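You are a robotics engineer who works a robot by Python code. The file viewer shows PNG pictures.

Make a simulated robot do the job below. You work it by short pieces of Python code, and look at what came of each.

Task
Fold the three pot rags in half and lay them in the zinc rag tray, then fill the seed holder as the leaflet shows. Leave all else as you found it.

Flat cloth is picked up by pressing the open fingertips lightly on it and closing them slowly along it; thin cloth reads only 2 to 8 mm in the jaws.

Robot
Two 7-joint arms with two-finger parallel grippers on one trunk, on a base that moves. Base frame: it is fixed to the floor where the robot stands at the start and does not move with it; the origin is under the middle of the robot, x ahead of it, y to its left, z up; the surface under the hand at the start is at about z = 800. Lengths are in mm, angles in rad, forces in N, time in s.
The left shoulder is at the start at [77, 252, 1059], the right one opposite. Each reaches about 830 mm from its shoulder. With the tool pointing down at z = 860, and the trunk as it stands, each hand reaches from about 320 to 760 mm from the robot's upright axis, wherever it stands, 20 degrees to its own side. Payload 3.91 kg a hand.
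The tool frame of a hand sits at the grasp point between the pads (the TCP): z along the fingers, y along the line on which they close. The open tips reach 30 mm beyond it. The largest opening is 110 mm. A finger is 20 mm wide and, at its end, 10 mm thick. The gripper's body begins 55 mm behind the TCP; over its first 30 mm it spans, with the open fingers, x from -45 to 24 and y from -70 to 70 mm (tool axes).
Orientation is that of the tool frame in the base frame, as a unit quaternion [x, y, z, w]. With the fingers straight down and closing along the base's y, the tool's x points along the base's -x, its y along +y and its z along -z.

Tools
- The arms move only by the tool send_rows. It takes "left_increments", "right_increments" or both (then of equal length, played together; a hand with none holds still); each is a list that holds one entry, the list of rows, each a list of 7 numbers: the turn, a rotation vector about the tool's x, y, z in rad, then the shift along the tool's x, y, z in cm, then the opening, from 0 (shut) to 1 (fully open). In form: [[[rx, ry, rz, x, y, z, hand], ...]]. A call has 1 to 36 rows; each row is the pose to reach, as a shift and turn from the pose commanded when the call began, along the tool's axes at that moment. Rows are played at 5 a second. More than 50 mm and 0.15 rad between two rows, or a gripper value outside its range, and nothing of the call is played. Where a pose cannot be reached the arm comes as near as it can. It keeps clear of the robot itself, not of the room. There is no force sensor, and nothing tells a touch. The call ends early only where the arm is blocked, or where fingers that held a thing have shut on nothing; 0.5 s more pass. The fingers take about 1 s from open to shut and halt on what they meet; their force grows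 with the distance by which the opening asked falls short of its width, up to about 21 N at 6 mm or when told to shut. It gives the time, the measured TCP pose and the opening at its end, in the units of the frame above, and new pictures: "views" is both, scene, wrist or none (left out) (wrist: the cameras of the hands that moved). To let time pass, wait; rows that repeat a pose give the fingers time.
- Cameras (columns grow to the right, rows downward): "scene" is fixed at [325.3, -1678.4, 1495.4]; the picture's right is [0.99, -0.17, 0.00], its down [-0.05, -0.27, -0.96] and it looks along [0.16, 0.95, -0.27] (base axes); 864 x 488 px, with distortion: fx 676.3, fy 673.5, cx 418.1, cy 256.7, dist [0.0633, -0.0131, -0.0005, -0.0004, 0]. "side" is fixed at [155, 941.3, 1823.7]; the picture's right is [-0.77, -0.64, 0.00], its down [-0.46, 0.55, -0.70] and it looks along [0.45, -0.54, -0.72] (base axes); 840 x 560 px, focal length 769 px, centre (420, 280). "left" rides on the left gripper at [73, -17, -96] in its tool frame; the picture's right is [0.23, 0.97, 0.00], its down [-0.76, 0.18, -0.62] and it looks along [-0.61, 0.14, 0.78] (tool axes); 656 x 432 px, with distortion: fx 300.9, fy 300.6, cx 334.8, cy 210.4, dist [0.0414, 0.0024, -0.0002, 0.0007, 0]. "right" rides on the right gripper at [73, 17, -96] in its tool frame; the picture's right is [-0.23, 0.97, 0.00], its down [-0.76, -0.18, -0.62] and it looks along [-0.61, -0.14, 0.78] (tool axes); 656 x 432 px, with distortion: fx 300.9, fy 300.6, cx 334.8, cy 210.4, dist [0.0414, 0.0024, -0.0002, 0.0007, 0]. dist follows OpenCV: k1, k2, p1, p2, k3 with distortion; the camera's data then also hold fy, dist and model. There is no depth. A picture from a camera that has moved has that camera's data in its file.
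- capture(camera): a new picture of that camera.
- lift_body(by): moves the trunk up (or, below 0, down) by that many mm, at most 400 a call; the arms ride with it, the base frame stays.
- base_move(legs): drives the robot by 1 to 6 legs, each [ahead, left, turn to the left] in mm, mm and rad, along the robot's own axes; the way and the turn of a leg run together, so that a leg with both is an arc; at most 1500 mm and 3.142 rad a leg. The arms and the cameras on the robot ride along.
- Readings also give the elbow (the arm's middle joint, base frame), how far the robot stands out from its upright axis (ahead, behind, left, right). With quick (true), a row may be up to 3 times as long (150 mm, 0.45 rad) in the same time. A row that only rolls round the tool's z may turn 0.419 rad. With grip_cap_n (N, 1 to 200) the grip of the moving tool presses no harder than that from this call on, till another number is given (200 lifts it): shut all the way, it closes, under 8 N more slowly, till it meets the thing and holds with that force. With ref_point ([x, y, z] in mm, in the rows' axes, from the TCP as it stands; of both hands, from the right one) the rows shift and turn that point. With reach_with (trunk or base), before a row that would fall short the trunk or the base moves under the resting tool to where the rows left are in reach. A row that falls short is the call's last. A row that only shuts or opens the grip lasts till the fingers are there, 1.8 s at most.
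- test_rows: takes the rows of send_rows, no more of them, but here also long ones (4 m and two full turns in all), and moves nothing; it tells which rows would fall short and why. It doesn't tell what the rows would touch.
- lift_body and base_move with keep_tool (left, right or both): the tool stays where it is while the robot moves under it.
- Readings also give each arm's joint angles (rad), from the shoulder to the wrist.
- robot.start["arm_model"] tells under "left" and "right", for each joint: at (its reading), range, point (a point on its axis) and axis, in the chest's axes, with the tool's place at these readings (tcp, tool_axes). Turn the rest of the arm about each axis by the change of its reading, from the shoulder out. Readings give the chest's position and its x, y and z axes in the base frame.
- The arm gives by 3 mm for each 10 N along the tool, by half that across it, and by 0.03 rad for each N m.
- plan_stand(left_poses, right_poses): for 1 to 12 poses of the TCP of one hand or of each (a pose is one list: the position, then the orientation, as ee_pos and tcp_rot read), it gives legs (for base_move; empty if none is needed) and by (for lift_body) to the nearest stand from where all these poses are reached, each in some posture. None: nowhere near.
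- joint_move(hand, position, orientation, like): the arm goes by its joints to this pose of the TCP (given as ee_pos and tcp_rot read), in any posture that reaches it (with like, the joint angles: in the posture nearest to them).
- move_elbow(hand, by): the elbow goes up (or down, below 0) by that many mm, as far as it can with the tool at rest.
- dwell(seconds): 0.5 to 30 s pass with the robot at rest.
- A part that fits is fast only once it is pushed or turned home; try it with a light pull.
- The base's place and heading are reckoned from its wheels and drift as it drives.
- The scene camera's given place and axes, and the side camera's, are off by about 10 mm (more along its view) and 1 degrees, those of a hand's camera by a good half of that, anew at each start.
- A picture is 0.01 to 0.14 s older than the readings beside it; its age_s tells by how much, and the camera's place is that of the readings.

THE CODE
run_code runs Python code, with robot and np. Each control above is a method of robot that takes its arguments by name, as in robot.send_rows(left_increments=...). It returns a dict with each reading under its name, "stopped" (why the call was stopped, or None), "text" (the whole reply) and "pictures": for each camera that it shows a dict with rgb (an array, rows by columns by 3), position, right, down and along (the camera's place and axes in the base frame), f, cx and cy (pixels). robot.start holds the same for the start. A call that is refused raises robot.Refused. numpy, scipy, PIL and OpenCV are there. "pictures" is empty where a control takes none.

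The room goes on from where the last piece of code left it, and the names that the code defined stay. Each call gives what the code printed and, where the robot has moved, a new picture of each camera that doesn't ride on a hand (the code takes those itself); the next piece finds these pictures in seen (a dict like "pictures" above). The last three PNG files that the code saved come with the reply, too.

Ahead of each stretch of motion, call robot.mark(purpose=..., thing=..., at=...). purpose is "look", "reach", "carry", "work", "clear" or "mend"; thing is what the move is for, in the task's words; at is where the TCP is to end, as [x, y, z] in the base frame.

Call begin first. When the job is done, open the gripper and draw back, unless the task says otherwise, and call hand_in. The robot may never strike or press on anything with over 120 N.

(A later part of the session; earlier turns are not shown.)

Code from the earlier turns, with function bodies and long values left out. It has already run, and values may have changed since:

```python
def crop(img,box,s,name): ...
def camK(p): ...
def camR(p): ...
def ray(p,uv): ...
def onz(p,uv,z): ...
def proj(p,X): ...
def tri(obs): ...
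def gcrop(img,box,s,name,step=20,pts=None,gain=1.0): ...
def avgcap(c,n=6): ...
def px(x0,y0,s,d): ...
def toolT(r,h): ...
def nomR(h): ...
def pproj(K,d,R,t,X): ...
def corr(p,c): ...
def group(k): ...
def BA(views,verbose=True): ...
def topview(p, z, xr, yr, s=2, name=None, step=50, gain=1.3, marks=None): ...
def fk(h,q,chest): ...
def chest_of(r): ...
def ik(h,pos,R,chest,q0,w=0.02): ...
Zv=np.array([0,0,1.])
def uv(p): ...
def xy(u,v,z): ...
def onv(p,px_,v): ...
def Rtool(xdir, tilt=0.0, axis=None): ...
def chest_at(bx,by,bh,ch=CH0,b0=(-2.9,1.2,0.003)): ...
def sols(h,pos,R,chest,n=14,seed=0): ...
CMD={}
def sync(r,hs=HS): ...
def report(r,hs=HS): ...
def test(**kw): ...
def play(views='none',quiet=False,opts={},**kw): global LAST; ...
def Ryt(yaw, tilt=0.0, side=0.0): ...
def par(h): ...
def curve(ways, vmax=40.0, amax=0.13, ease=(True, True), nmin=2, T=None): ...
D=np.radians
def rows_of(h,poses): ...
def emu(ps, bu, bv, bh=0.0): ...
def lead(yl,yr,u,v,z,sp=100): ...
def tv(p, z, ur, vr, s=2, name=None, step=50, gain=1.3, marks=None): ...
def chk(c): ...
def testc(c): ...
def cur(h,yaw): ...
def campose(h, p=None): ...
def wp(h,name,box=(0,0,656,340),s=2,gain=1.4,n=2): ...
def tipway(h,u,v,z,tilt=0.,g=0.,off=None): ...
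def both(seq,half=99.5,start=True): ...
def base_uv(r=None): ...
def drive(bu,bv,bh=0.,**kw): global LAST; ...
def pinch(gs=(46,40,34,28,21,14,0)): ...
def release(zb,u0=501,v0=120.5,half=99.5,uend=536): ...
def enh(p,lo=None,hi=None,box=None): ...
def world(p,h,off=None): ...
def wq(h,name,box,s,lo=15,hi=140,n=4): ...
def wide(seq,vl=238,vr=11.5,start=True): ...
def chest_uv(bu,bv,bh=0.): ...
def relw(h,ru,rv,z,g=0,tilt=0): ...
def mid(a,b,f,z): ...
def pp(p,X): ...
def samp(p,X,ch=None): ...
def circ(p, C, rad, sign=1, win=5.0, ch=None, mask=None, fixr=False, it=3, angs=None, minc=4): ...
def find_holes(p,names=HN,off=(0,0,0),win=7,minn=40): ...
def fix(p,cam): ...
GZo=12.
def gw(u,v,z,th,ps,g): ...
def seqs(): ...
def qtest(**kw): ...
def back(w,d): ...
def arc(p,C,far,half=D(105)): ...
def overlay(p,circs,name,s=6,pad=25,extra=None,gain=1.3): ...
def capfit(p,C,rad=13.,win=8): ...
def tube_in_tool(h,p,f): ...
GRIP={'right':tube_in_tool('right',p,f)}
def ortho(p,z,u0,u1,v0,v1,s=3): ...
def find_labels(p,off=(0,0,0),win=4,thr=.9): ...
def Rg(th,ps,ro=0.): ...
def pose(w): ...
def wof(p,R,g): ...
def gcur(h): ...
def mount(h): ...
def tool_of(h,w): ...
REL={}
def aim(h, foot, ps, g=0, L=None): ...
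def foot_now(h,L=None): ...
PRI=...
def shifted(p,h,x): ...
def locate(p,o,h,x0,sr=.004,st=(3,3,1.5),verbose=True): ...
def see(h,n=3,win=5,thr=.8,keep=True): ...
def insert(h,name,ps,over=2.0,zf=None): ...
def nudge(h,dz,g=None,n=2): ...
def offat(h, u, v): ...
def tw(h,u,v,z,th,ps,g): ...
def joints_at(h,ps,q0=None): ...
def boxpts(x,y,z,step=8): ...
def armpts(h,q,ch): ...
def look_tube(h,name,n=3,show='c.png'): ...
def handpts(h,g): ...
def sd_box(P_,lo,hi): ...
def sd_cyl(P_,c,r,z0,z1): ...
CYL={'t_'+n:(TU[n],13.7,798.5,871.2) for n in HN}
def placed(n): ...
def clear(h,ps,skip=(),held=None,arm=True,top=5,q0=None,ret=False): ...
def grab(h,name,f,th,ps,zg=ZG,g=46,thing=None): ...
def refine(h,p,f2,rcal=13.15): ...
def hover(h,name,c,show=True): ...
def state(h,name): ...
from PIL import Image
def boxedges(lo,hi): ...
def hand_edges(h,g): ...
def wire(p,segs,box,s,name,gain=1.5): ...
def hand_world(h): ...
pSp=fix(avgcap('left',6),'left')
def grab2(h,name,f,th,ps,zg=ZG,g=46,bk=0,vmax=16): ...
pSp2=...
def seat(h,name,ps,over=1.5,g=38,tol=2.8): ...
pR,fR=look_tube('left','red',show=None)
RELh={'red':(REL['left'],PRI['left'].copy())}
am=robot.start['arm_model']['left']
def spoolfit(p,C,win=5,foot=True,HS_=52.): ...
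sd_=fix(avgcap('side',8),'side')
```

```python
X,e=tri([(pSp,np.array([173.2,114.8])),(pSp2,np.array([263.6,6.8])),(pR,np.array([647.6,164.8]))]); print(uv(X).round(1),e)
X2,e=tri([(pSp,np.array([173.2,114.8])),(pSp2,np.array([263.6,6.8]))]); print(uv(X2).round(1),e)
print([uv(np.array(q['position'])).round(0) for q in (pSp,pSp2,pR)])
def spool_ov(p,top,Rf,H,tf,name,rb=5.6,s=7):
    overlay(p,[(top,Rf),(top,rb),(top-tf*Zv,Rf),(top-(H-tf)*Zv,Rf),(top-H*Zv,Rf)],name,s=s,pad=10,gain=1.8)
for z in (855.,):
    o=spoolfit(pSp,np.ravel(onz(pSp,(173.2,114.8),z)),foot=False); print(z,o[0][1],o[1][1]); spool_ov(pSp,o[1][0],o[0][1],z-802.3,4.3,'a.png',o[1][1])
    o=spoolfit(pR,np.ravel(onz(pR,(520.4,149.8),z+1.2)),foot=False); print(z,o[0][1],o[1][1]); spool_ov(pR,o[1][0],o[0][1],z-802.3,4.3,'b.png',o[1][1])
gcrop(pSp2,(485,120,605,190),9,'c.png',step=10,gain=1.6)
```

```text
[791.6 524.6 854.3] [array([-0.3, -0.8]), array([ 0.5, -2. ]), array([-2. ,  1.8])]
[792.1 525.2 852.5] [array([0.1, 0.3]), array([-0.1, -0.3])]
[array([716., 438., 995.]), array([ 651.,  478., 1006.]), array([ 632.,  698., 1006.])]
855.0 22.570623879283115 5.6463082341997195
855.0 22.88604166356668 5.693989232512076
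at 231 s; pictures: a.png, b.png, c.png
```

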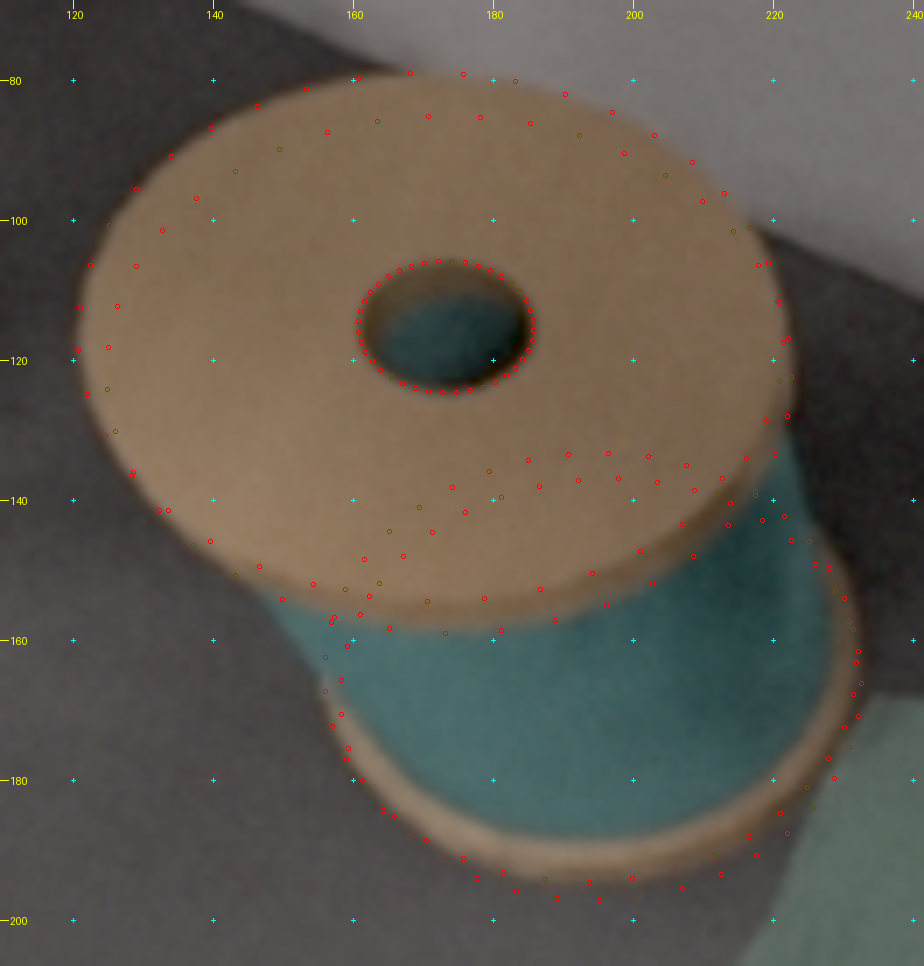

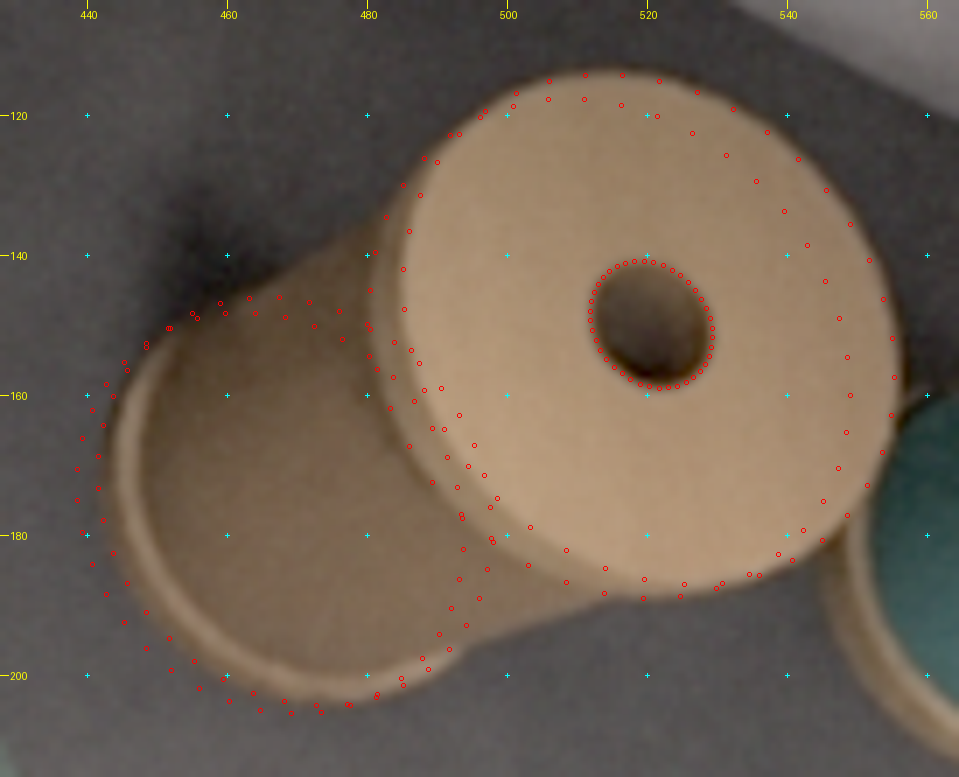

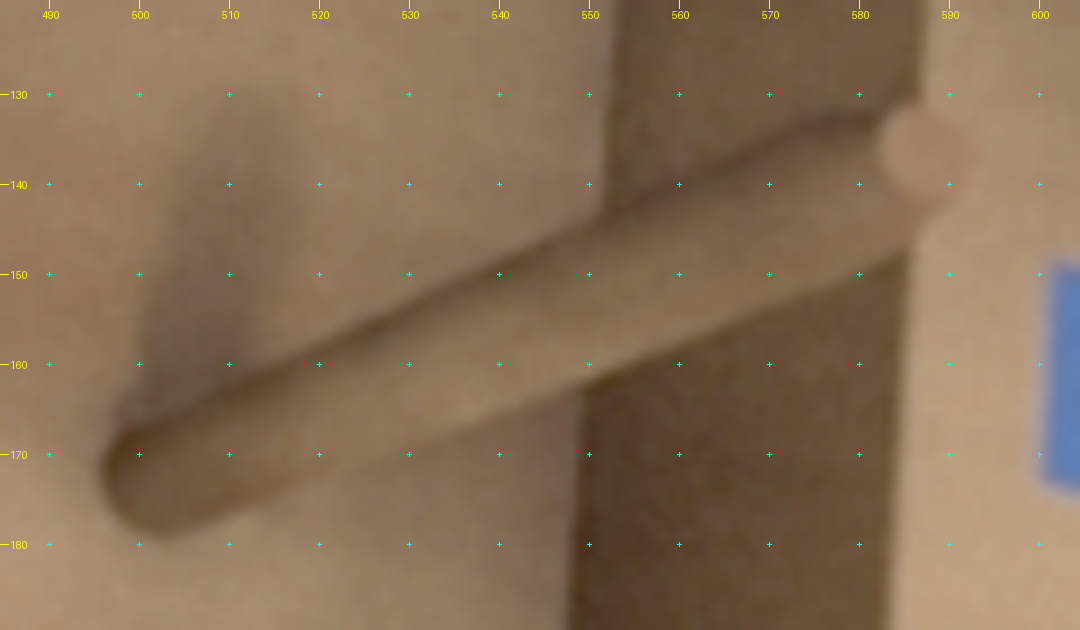

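```python
HSP=49.7; RS=22.8; ZS=798.5+HSP; h='left'
PEG={'brown':np.array([754.9,328.9]),'teal':np.array([754.7,-36.85])}
SP={'brown':np.array([758.5,594.5]),'teal':np.array([790.3,515.3])}
for n in SP: CYL['s_'+n]=(np.r_[SP[n],ZS],RS,798.5,ZS)
def fake(th,dz=1.): up=np.array([np.sin(D(th)),0,-np.cos(D(th))]); GRIP[h]=(np.array([0,0,GZo])-dz*up,up)
fmt=lambda o:[f'{k}/{n} {d:.0f}@{i}' for (k,n),(d,i) in o]
print('brown place')
for th in (50,56,62):
  fake(th)
  for ps in (0,8,16,24):
    ps_=[pose(tw(h,*PEG['brown'],z+HSP+1,th,ps,g)) for z,g in ((883,45),(850,45),(811,45),(811,56))]
    o=clear(h,ps_,skip=['pegL'],top=4,ret=True); print(th,ps,fmt(o))
print('teal place')
for th in (45,50,56):
  fake(th)
  for ps in (-5,-12,-20,-28):
    ps_=[pose(tw(h,*PEG['teal'],z+HSP+1,th,ps,g)) for z,g in ((883,45),(850,45),(811,45),(811,56))]
    o=clear(h,ps_,skip=['pegR'],top=4,ret=True); print(th,ps,fmt(o)); test(left=ps_[::2])
print('picks')
for n in SP:
  for th in (45,50,56):
    for ps in (0,10):
      G=tw(h,*SP[n],ZS+1,th,ps,62); ps_=[pose(back(G,d)) for d in (42,20,0)]+[pose(G+[-5,-4,16,0,0,0,0])]
      o=clear(h,ps_,skip=[('finger','s_'+n)],top=4,ret=True); print(n,th,ps,fmt(o))
```

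```text
brown place
50 0 ['arm/shelf -1@0', 'finger/block 3@3', 'camera/shelf 4@0', 'finger/t_red 13@3']
50 8 ['finger/block 3@3', 'camera/shelf 9@0', 'arm/shelf 9@0', 'finger/t_red 9@3']
50 16 ['finger/block 3@3', 'finger/t_red 5@3', 'arm/shelf 8@0', 'body/t_red 10@3']
50 24 ['finger/t_red 1@3', 'finger/block 5@3', 'body/t_red 6@3', 'arm/shelf 7@0']
56 0 ['finger/block 4@3', 'camera/shelf 4@0', 'arm/shelf 12@0', 'finger/t_red 13@3']
56 8 ['finger/block 4@3', 'finger/t_red 9@3', 'camera/shelf 11@0', 'body/t_red 18@3']
56 16 ['finger/block 4@3', 'finger/t_red 5@3', 'body/t_red 10@3', 'camera/shelf 19@0']
56 24 ['finger/t_red -1@3', 'body/t_red 1@3', 'finger/block 6@3', 'arm/shelf 18@0']
62 0 ['camera/shelf 4@0', 'finger/block 5@3', 'finger/t_red 13@3', 'finger/t_blue 25@3']
62 8 ['finger/block 5@3', 'finger/t_red 9@3', 'camera/shelf 14@0', 'body/t_red 18@3']
62 16 ['finger/t_red 5@3', 'finger/block 5@3', 'body/t_red 9@3', 'block/tray 14@2']
62 24 ['finger/t_red -1@3', 'body/t_red 1@3', 'finger/block 7@3', 'block/block 14@2']
teal place
45 -5 ['finger/block 2@3', 'finger/t_teal 11@3', 'body/t_teal 22@3', 'finger/t_grey 25@3']
every row is in reach
45 -12 ['finger/block 2@3', 'finger/t_teal 7@3', 'body/t_teal 16@3', 'finger/t_grey 25@3']
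every row is in reach
45 -20 ['finger/block 3@3', 'finger/t_teal 3@3', 'body/t_teal 11@3', 'finger/t_grey 23@3']
every row is in reach
45 -28 ['finger/t_teal 3@3', 'finger/block 5@3', 'body/t_teal 9@2', 'finger/t_grey 23@3']
every row is in reach
50 -5 ['finger/block 3@3', 'finger/t_teal 11@3', 'body/t_teal 22@3', 'finger/t_grey 25@3']
every row is in reach
50 -12 ['finger/block 3@3', 'finger/t_teal 7@3', 'body/t_teal 14@3', 'finger/t_grey 25@3']
every row is in reach
50 -20 ['finger/t_teal 2@3', 'finger/block 4@3', 'body/t_teal 7@3', 'finger/t_grey 23@3']
every row is in reach
50 -28 ['finger/t_teal 1@3', 'body/t_teal 3@2', 'finger/block 6@3', 'finger/t_grey 23@3']
every row is in reach
56 -5 ['finger/block 4@3', 'finger/t_teal 11@3', 'block/tray 18@2', 'body/t_teal 21@3']
every row is in reach
56 -12 ['finger/block 4@3', 'finger/t_teal 7@3', 'body/t_teal 14@3', 'block/tray 18@2']
every row is in reach
56 -20 ['finger/t_teal 2@3', 'body/t_teal 5@3', 'finger/block 5@3', 'block/tray 18@2']
every row is in reach
56 -28 ['finger/t_teal -3@3', 'body/t_teal 1@3', 'finger/block 8@3', 'block/tray 20@2']
every row is in reach
picks
brown 45 0 ['finger/s_teal 17@2', 'arm/shelf 18@0', 'finger/table 31@2', 'camera/shelf 36@0']
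brown 45 10 ['arm/shelf 14@0', 'finger/s_teal 18@2', 'finger/table 31@2', 'camera/shelf 36@0']
brown 50 0 ['finger/s_teal 17@2', 'finger/table 31@2', 'arm/shelf 33@3', 'body/s_brown 41@2']
brown 50 10 ['finger/s_teal 18@2', 'arm/shelf 31@3', 'finger/table 31@2', 'body/s_brown 41@2']
brown 56 0 ['finger/s_teal 17@2', 'finger/table 32@2', 'body/s_brown 40@2', 'block/s_brown 50@2']
brown 56 10 ['finger/s_teal 19@3', 'finger/table 32@2', 'body/s_brown 40@2', 'block/s_brown 50@2']
teal 45 0 ['arm/shelf 3@0', 'finger/s_brown 12@2', 'finger/table 31@2', 'body/s_brown 34@2']
teal 45 10 ['arm/shelf 1@0', 'finger/s_brown 13@2', 'finger/wall 28@2', 'finger/table 31@2']
teal 50 0 ['finger/s_brown 12@2', 'arm/shelf 20@0', 'body/s_brown 30@2', 'finger/table 31@2']
teal 50 10 ['finger/s_brown 13@2', 'arm/shelf 19@0', 'finger/wall 28@2', 'finger/table 31@2']
teal 56 0 ['finger/s_brown 11@2', 'body/s_brown 26@2', 'finger/table 32@2', 'finger/wall 34@2']
teal 56 10 ['finger/s_brown 13@2', 'finger/wall 27@2', 'finger/table 32@2', 'body/s_brown 36@2']
at 231 s; pictures: scene, side
```

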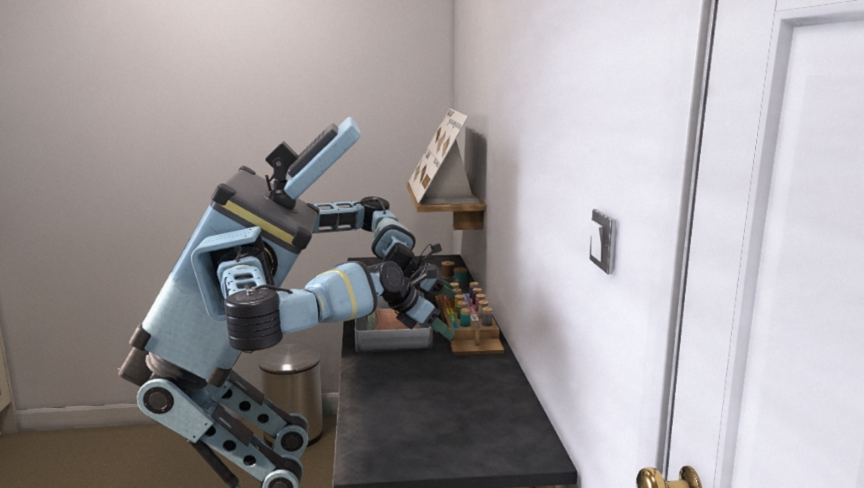

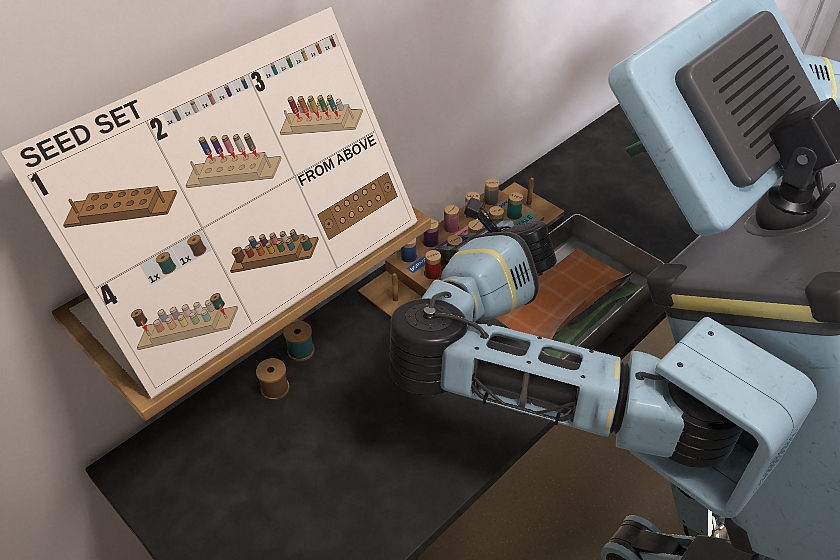

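```python
h='left'; g0=np.array(gcur(h)); w1=back(g0,36)+[-2,0,6,0,0,0,1]
GT=back(tw(h,*SP['brown'],ZS+2,58,8,62),3); preT=back(GT,42)
ways=[g0,back(g0,15)+[0,0,2,0,0,0,0],w1,tw(h,680,270,906,56,-1,46),tw(h,685,420,898,57,3,58),preT+[-14,-50,10,0,0,0,0],preT]
cL=curve({h:ways},vmax=42); chk(cL); print(fmt(clear(h,cL[h][:3],top=4,ret=True))); o=clear(h,cL[h][3:],top=6,ret=True); print(fmt(o)); rr=testc(cL)
def look_spool(h,n,C=None,name='c.png'):
    p=fix(avgcap(h,6),h); C=xy(*(np.r_[SP[n],ZS]+offat(h,*SP[n]))) if C is None else C
    a=circ(p,C,RS,sign=-1,win=7,it=5,angs=arc(p,C,True,D(110)),ch=(1,.2,-.8)); b=circ(p,a[0],5.7,sign=1,win=2,it=4,ch=(1,.5,0))
    print('flange',uv(a[0]).round(1),round(a[1],2),a[2],'bore',uv(b[0]).round(2),round(b[1],2),b[2],'vs map',uv(b[0]-C).round(1))
    spool_ov(p,b[0],a[1],HSP,4,name,b[1]); return p,a,b
if 'every row' in rr['text'] and o[0][1][0]>9:
    robot.mark(purpose='reach',thing='brown spool',at=[float(x) for x in pose(GT)[0]])
    r=play(**cL); p,fa,fb=look_spool(h,'brown'); Image.fromarray(p['rgb']).save('b.png')
```

```text
left 14 max step 37.0 0.035
['finger/t_orange 4@0', 'finger/t_red 11@0', 'finger/t_yellow 13@0', 'block/tray 20@0']
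['finger/s_brown 20@9', 'camera/shelf 21@2', 'finger/t_red 29@0', 'finger/s_teal 40@9', 'finger/t_orange 44@0', 'block/tray 45@0']
every row is in reach
t 234.1 stopped None
left uv [711.7 596.5 883.7] dev [ 1.2  0.6 -0.1] rot [-0.001  0.002 -0.002] w 60.3 q [2.224, 1.447, -1.895, 1.923, -2.58, 0.656, 1.183] elb [ 273.  685. 1056.]
flange [760.1 604.2 851.6] 23.37 60 bore [759.93 604.37 851.64] 5.85 72 vs map [1.5 1.7 0. ]
at 234 s; pictures: scene, side, c.png, b.png
```

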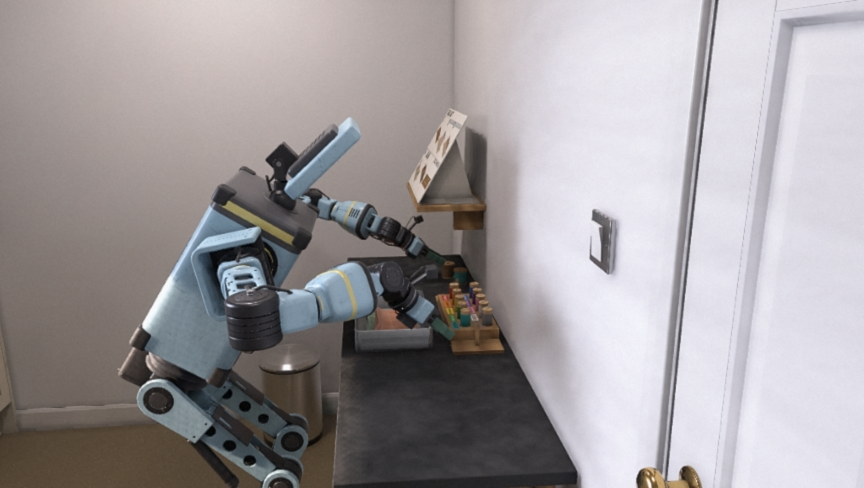

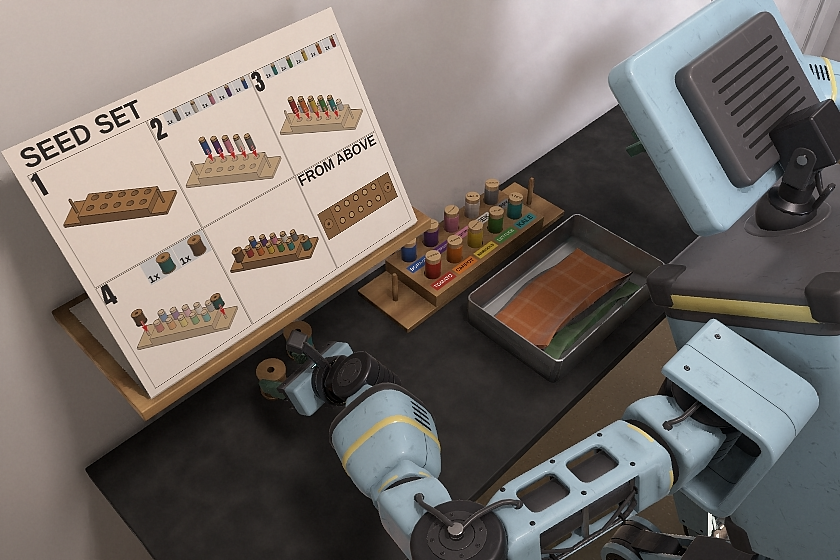

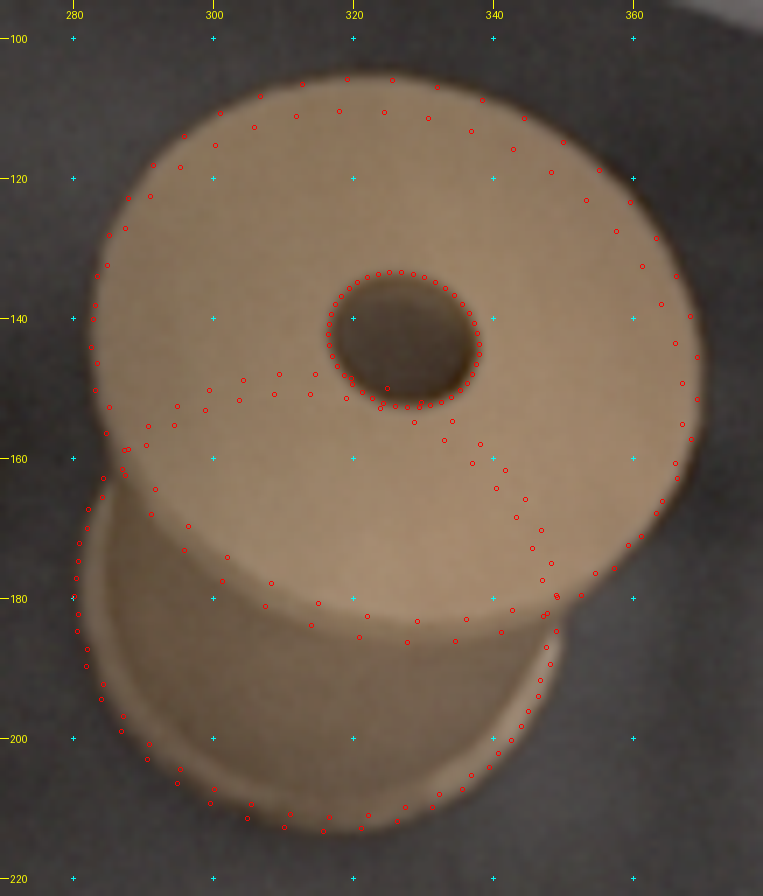

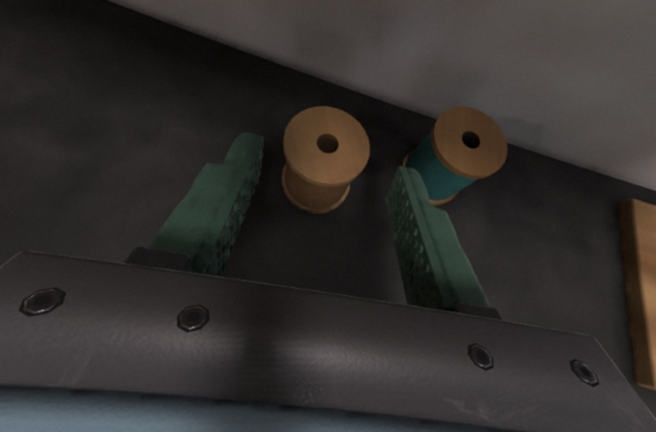

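```python
def grab_spool(h,n,p,fa,fb,th,ps,rcal=23.1,g=62):
    c0=np.array(p['position']); C=c0+(fb[0]-c0)*rcal/fa[1]; print('top told',uv(C).round(1))
    w=back(gw(*uv(C)[:2],uv(C)[2]+2,th,ps,g),3)
    c=curve({h:[gcur(h),w]},vmax=16); c[h]+=[pose(np.r_[w[:6],0])]
    clear(h,c[h][-3:-1],skip=[('finger','s_'+n)],top=3)
    robot.mark(purpose='reach',thing=n+' spool',at=[float(a) for a in c[h][-1][0]])
    r=play(**c); del CYL['s_'+n]; p2,a,b=look_spool(h,n,C)
    X,e=tri([(p,pp(p,fb[0][None])[0]),(p2,pp(p2,b[0][None])[0])]); print('tri',uv(X).round(1),e)
    return p2,a,b
p2,a2,b2=grab_spool(h,'brown',p,fa,fb,58,8)
```

```text
top told [758.9 604.4 853.2]
left clearances: ['finger/s_teal 21 @1', 'finger/table 37 @1', 'body/s_brown 43 @1']
t 236.5 stopped None
left uv [747.  602.8 862.7] dev [ 0.7  0.2 -0.5] rot [-0.002 -0.001 -0.   ] w 45.0 q [2.159, 1.339, -1.887, 1.766, -2.606, 0.585, 1.225] elb [ 308.  677. 1052.]
flange [759.2 604.4 853.2] 22.97 58 bore [758.98 604.49 853.24] 5.78 72 vs map [0.1 0.1 0. ]
tri [759.3 604.4 852.6] [array([-0.1, -0. ]), array([0.1, 0. ])]
at 237 s; pictures: scene, side, c.png
```

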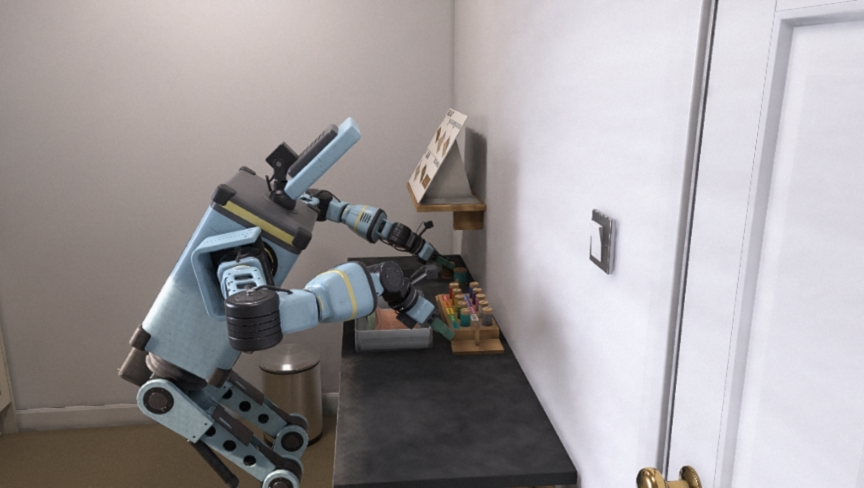

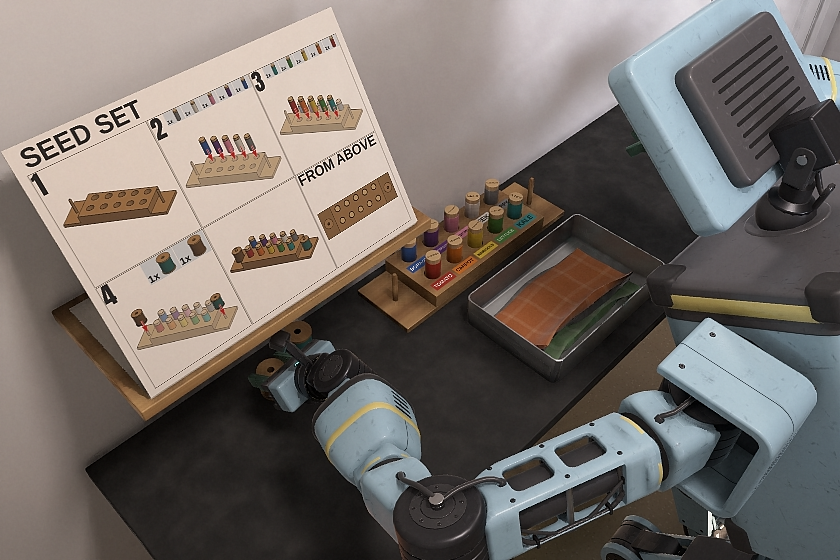

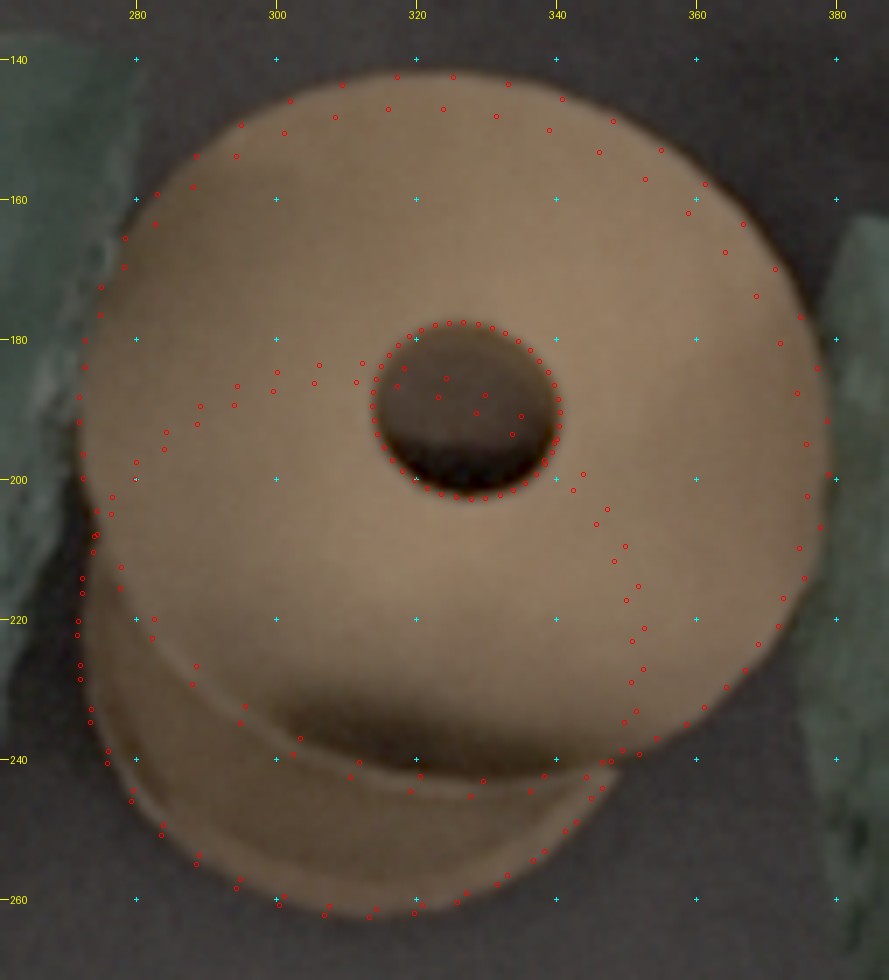

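```python
GRIP[h]=tube_in_tool(h,p2,(b2[0],)); print(GRIP[h]); RS=23.0
REL[h],PRI[h]=RELh['red'][0],RELh['red'][1].copy()
g0=np.array(gcur(h)); a=np.array(aim(h,xy(*PEG['brown'],882.5),10,L=HSP)); print(a.round(2))
ways=[g0,g0+[-6,-3,16,0,0,0,0],tw(h,712,545,882,58,8,0),tw(h,690,420,900,58,9,0),tw(h,690,345,918,58,10,0),tw(h,705,324,936,58,10,0),a+[-14,-2,3,0,0,0,0],a]
c=curve({h:ways},vmax=32); chk(c); o=clear(h,c[h],held=(RS,HSP),skip=[('held','table')],top=7,ret=True); print(fmt(o)); rr=testc(c)
def hover_spool(h,n,c):
    robot.mark(purpose='carry',thing=n+' spool',at=[float(x) for x in c[h][-1][0]])
    r=play(**c); p,w=see(h,n=5); t,R=campose(h,p['told']); top=t+R@GRIP[h][0]
    b=circ(p,top,5.75,sign=1,win=2,it=4,ch=(1,.5,0)); print('bore moved',(R.T@(b[0]-top)).round(2),round(b[1],2),b[2])
    ft,tl=foot_now(h,HSP); print('foot-peg',(ft-np.r_[PEG[n],876.2]).round(2),'tilt',tl.round(2))
    t,R=REL[h][2:]; top=t+R@GRIP[h][0]
    overlay(w,[(top,RS),(top,5.75),(xy(*ft),RS),(xy(*ft),5.75),(xy(*PEG[n],811),4.5),(xy(*PEG[n],876.2),2.8)],'a.png',pad=70,gain=1.6,s=5); return p,w
if 'every row' in rr['text'] and o[0][1][0]>4.5 and o[1][1][0]>8.5: p,w=hover_spool(h,'brown',c); Image.fromarray(p['rgb']).save('b.png')
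```

```text
(array([-1.48893345, -0.2589856 , 15.7133453 ]), array([ 0.84729272,  0.00117714, -0.53112491]))
[754.05 336.98 939.03   1.01   0.19  -0.01   0.  ]
left 14 max step 31.0 0.016
['held/pegL 9@11', 'camera/shelf 10@9', 'arm/shelf 25@13', 'finger/s_teal 30@0', 'held/t_red 33@11', 'held/s_teal 36@2', 'camera/leaflet 38@13']
every row is in reach
t 239.8 stopped None
left uv [744.3 335.1 945.2] dev [ 0.3  0.1 -0.2] rot [0.002 0.001 0.001] w 45.0 q [2.258, 0.812, -1.756, 2.044, -2.564, 1.367, 1.599] elb [ 454.  581. 1084.]
left told-true [2.6 8.5 3.5] rot [ 0.52  0.12 -0.63] rms px 0.13 [] 11 labels
bore moved [0.01 0.09 0.01] 5.77 72
foot-peg [-1.65  0.01  6.24] tilt [ 0.13 -0.1 ]
at 240 s; pictures: scene, side, a.png, b.png
```

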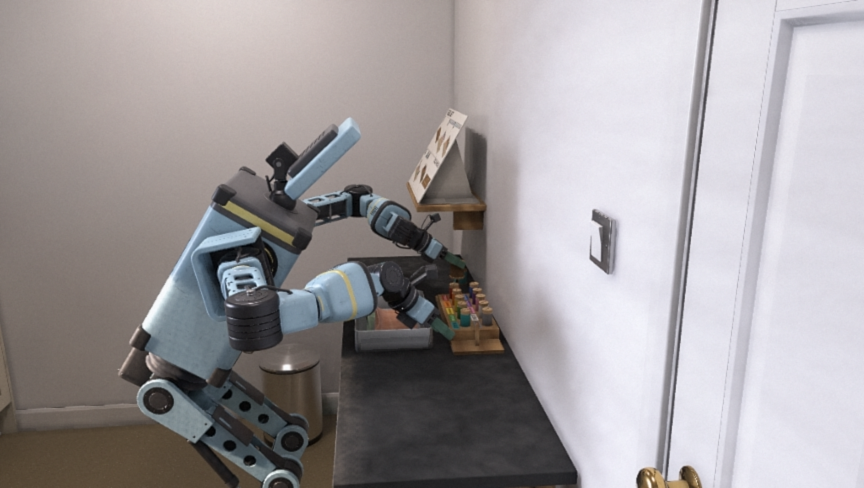

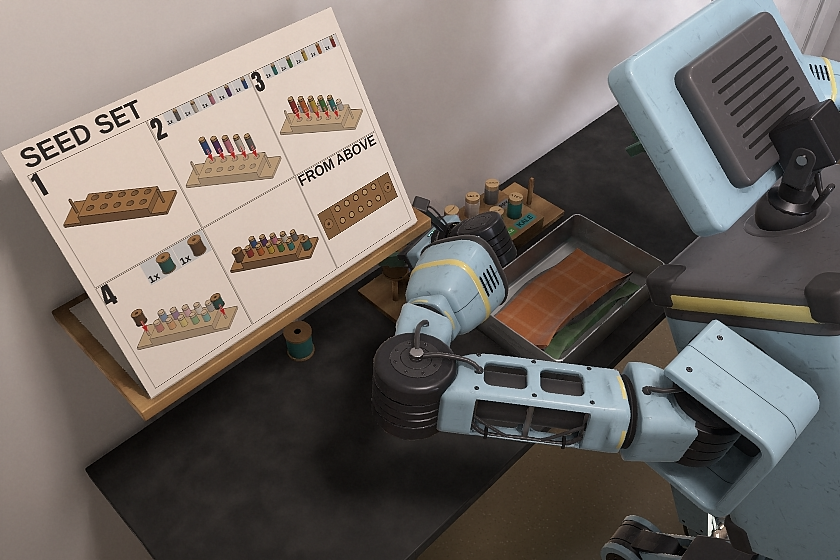

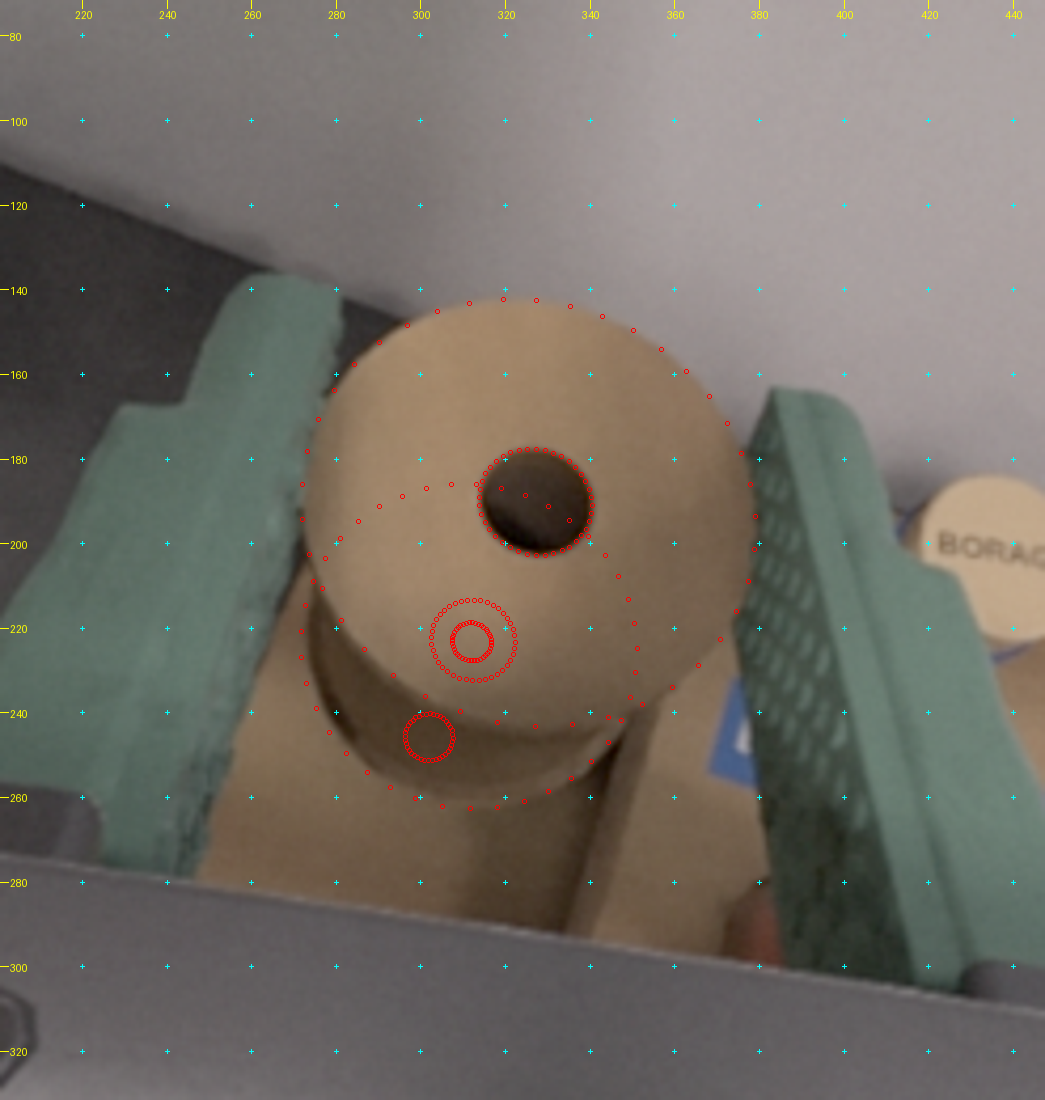

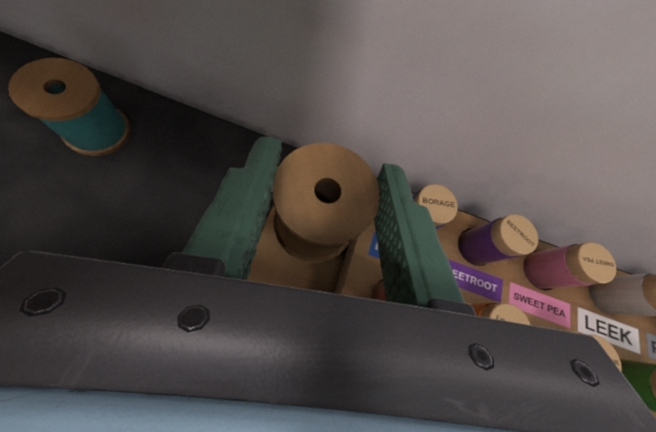

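```python
def thread(h,n,ps,g=54,over=1.3):
    a=np.array(aim(h,xy(*PEG[n],876),ps,L=HSP)); z0=a[2]-876; P=lambda z:pose(np.r_[a[:2],z0+z,a[3:]])
    robot.mark(purpose='carry',thing=n+' spool',at=[float(x) for x in P(811)[0]])
    r=play(**{h:[P(z) for z in (879.5,876,872,868)]}); dz=r[h+'_ee_pos'][2]-CMD[h][0][2]
    def bore():
        p=fix(avgcap(h,3),h); t,R=campose(h,p['told']); top=t+R@GRIP[h][0]; b=circ(p,top,5.75,sign=1,win=2,it=4,ch=(1,.5,0))
        mv=R.T@(b[0]-top); print('bore moved',mv.round(2),round(b[1],2),b[2]); return p,np.linalg.norm(mv)
    p,mv=bore()
    if r['stopped'] or dz>1.5 or mv>1: print('NOT ENTERED',dz,mv); return False
    r=play(**{h:[P(z) for z in (862,851,838,826,818,813.5,811.5,811-over)]}); dz=r[h+'_ee_pos'][2]-CMD[h][0][2]
    p,w=see(h,keep=False); ft,tl=foot_now(h,HSP); print('foot',(ft[:2]-PEG[n]).round(2),ft[2].round(2),tl.round(2),'dz',round(dz,1))
    gcrop(p,(200,100,460,320),4,'a.png',gain=1.6)
    if r['stopped'] or abs(ft[2]-811)>2.2: print('NOT RELEASED'); return False
    p0,R0,_=CMD[h]; robot.mark(purpose='clear',thing=n+' spool',at=[float(x) for x in p0])
    play(**{h:[(p0,R0,g)]}); CYL['s_'+n]=(np.r_[PEG[n],811+HSP],RS,811,811+HSP); return True
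RELh['brown']=(REL['left'],PRI['left'].copy())
ok=thread(h,'brown',10); REL['left']=RELh['brown'][0]
p=fix(avgcap(h,3),h); gcrop(p,(200,100,460,320),4,'b.png',gain=1.6)
```

```text
t 240.9 stopped None
left uv [745.8 335.8 930.4] dev [ 0.2  0.6 -0.5] rot [ 0.006 -0.004  0.   ] w 45.0 q [2.225, 0.812, -1.768, 2.039, -2.609, 1.349, 1.613] elb [ 453.  581. 1075.]
bore moved [0.01 0.06 0.02] 5.8 72
t 242.7 stopped None
left uv [746.2 336.  873.8] dev [0.6 0.8 1.2] rot [ 0.004 -0.006  0.001] w 45.0 q [2.122, 0.794, -1.82, 2.005, -2.745, 1.311, 1.696] elb [ 458.  577. 1047.]
left told-true [3.1 8.9 3.3] rot [ 0.5   0.12 -0.63] rms px 0.08 [] 3 labels
foot [0.36 0.52] 811.4 [-0.39 -0.08] dz 1.2
t 243.5 stopped None
left uv [746.1 334.9 872. ] dev [ 0.5 -0.3 -0.6] rot [-0.004 -0.005  0.001] w 54.0 q [2.117, 0.792, -1.82, 2.004, -2.751, 1.307, 1.703] elb [ 458.  577. 1046.]
at 244 s; pictures: scene, side, a.png, b.png
```

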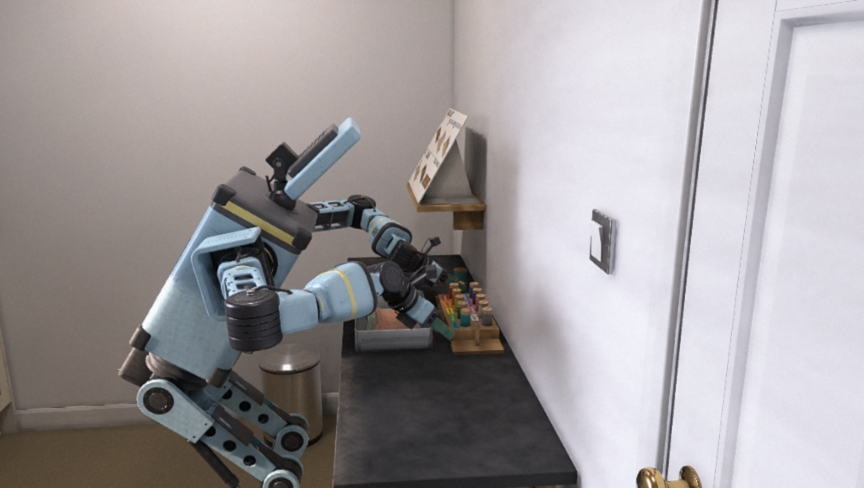

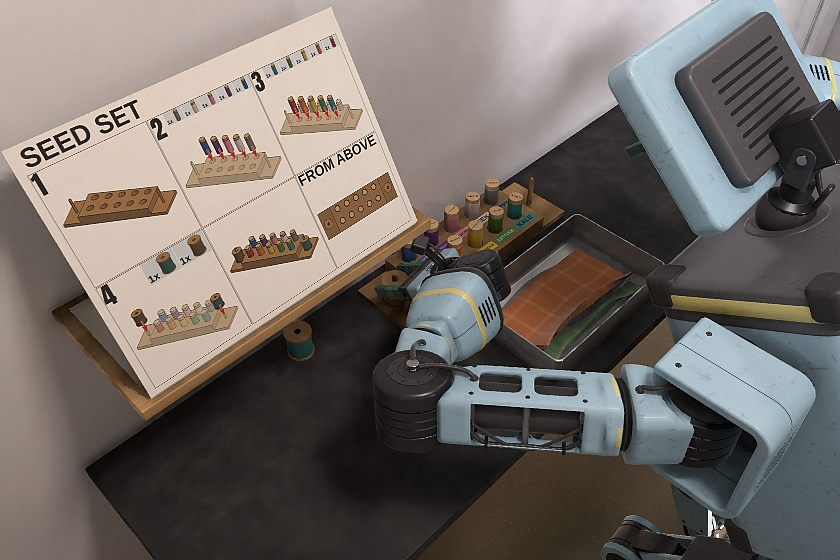

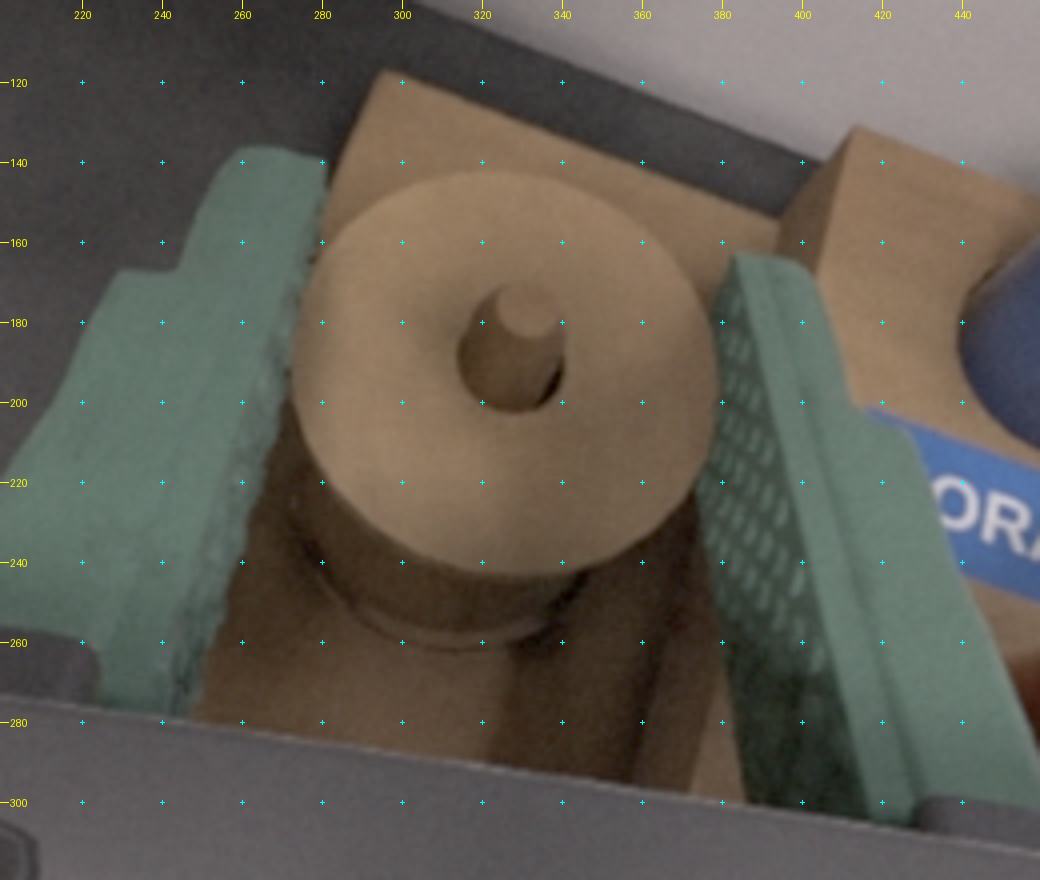

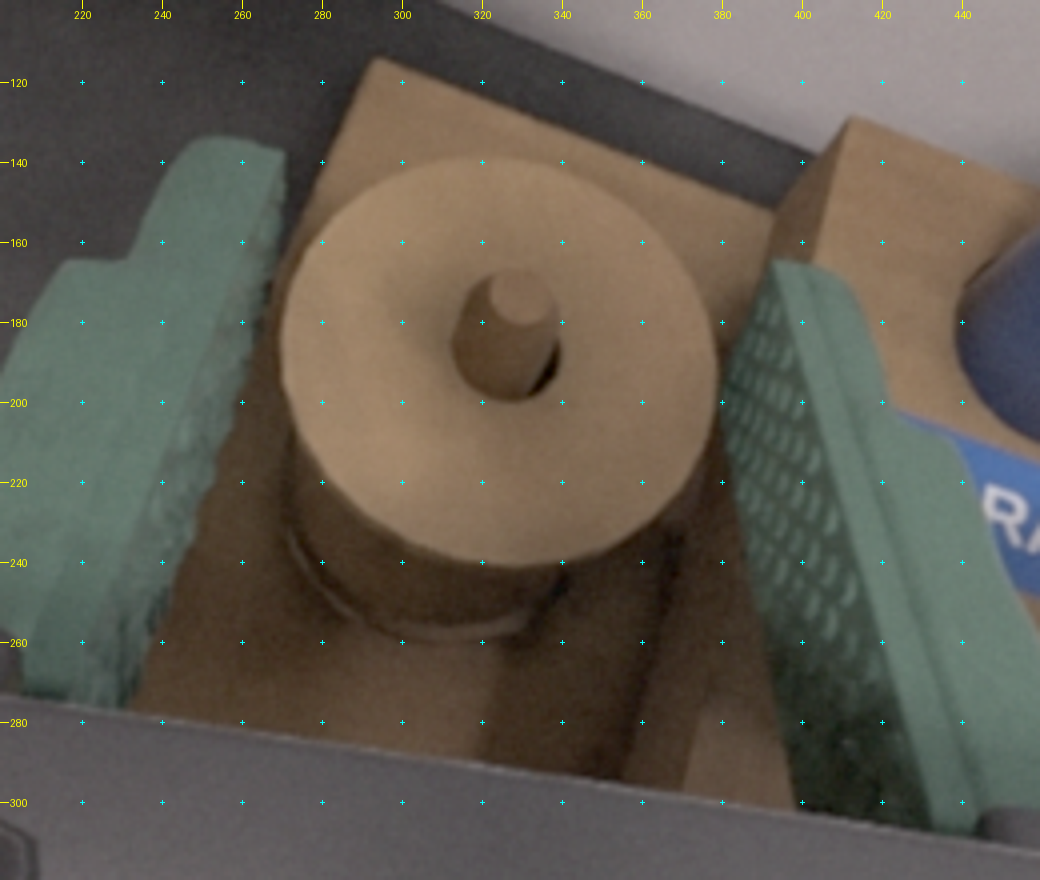

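```python
h='left'; g0=np.array(gcur(h)); w1=back(g0,40)+[-2,0,6,0,0,0,2]
GT=back(tw(h,*SP['teal'],ZS+2,54,6,62),3); preT=back(GT,42)
ways=[g0,back(g0,16)+[0,0,2,0,0,0,0],w1,tw(h,712,365,899,56,8,60),preT+[-22,-55,12,0,0,0,0],preT]
cL=curve({h:ways},vmax=36); chk(cL); print(fmt(clear(h,cL[h][:2],top=4,ret=True))); o=clear(h,cL[h][2:],top=6,ret=True); print(fmt(o)); rr=testc(cL)
if 'every row' in rr['text'] and o[0][1][0]>9:
    robot.mark(purpose='reach',thing='teal spool',at=[float(x) for x in pose(GT)[0]])
    r=play(**cL); p,fa,fb=look_spool(h,'teal'); Image.fromarray(p['rgb']).save('b.png')
```

```text
left 10 max step 31.3 0.035
['finger/s_brown 4@0', 'finger/t_red 9@0', 'finger/block 14@0', 'finger/pegL 22@0']
['finger/s_brown 20@0', 'finger/s_teal 21@7', 'finger/pegL 23@1', 'camera/shelf 24@1', 'finger/t_red 34@0', 'arm/shelf 36@6']
every row is in reach
t 246.0 stopped None
left uv [745.6 519.9 887.3] dev [0.6 0.4 0.1] rot [-0.    -0.004 -0.001] w 60.6 q [2.204, 1.246, -1.843, 1.911, -2.51, 0.812, 1.22] elb [ 337.  665. 1061.]
flange [792.9 525.2 851.7] 23.34 58 bore [793.16 525.2  851.71] 5.82 72 vs map [2.3 0.9 0. ]
at 246 s; pictures: scene, side, c.png, b.png
```

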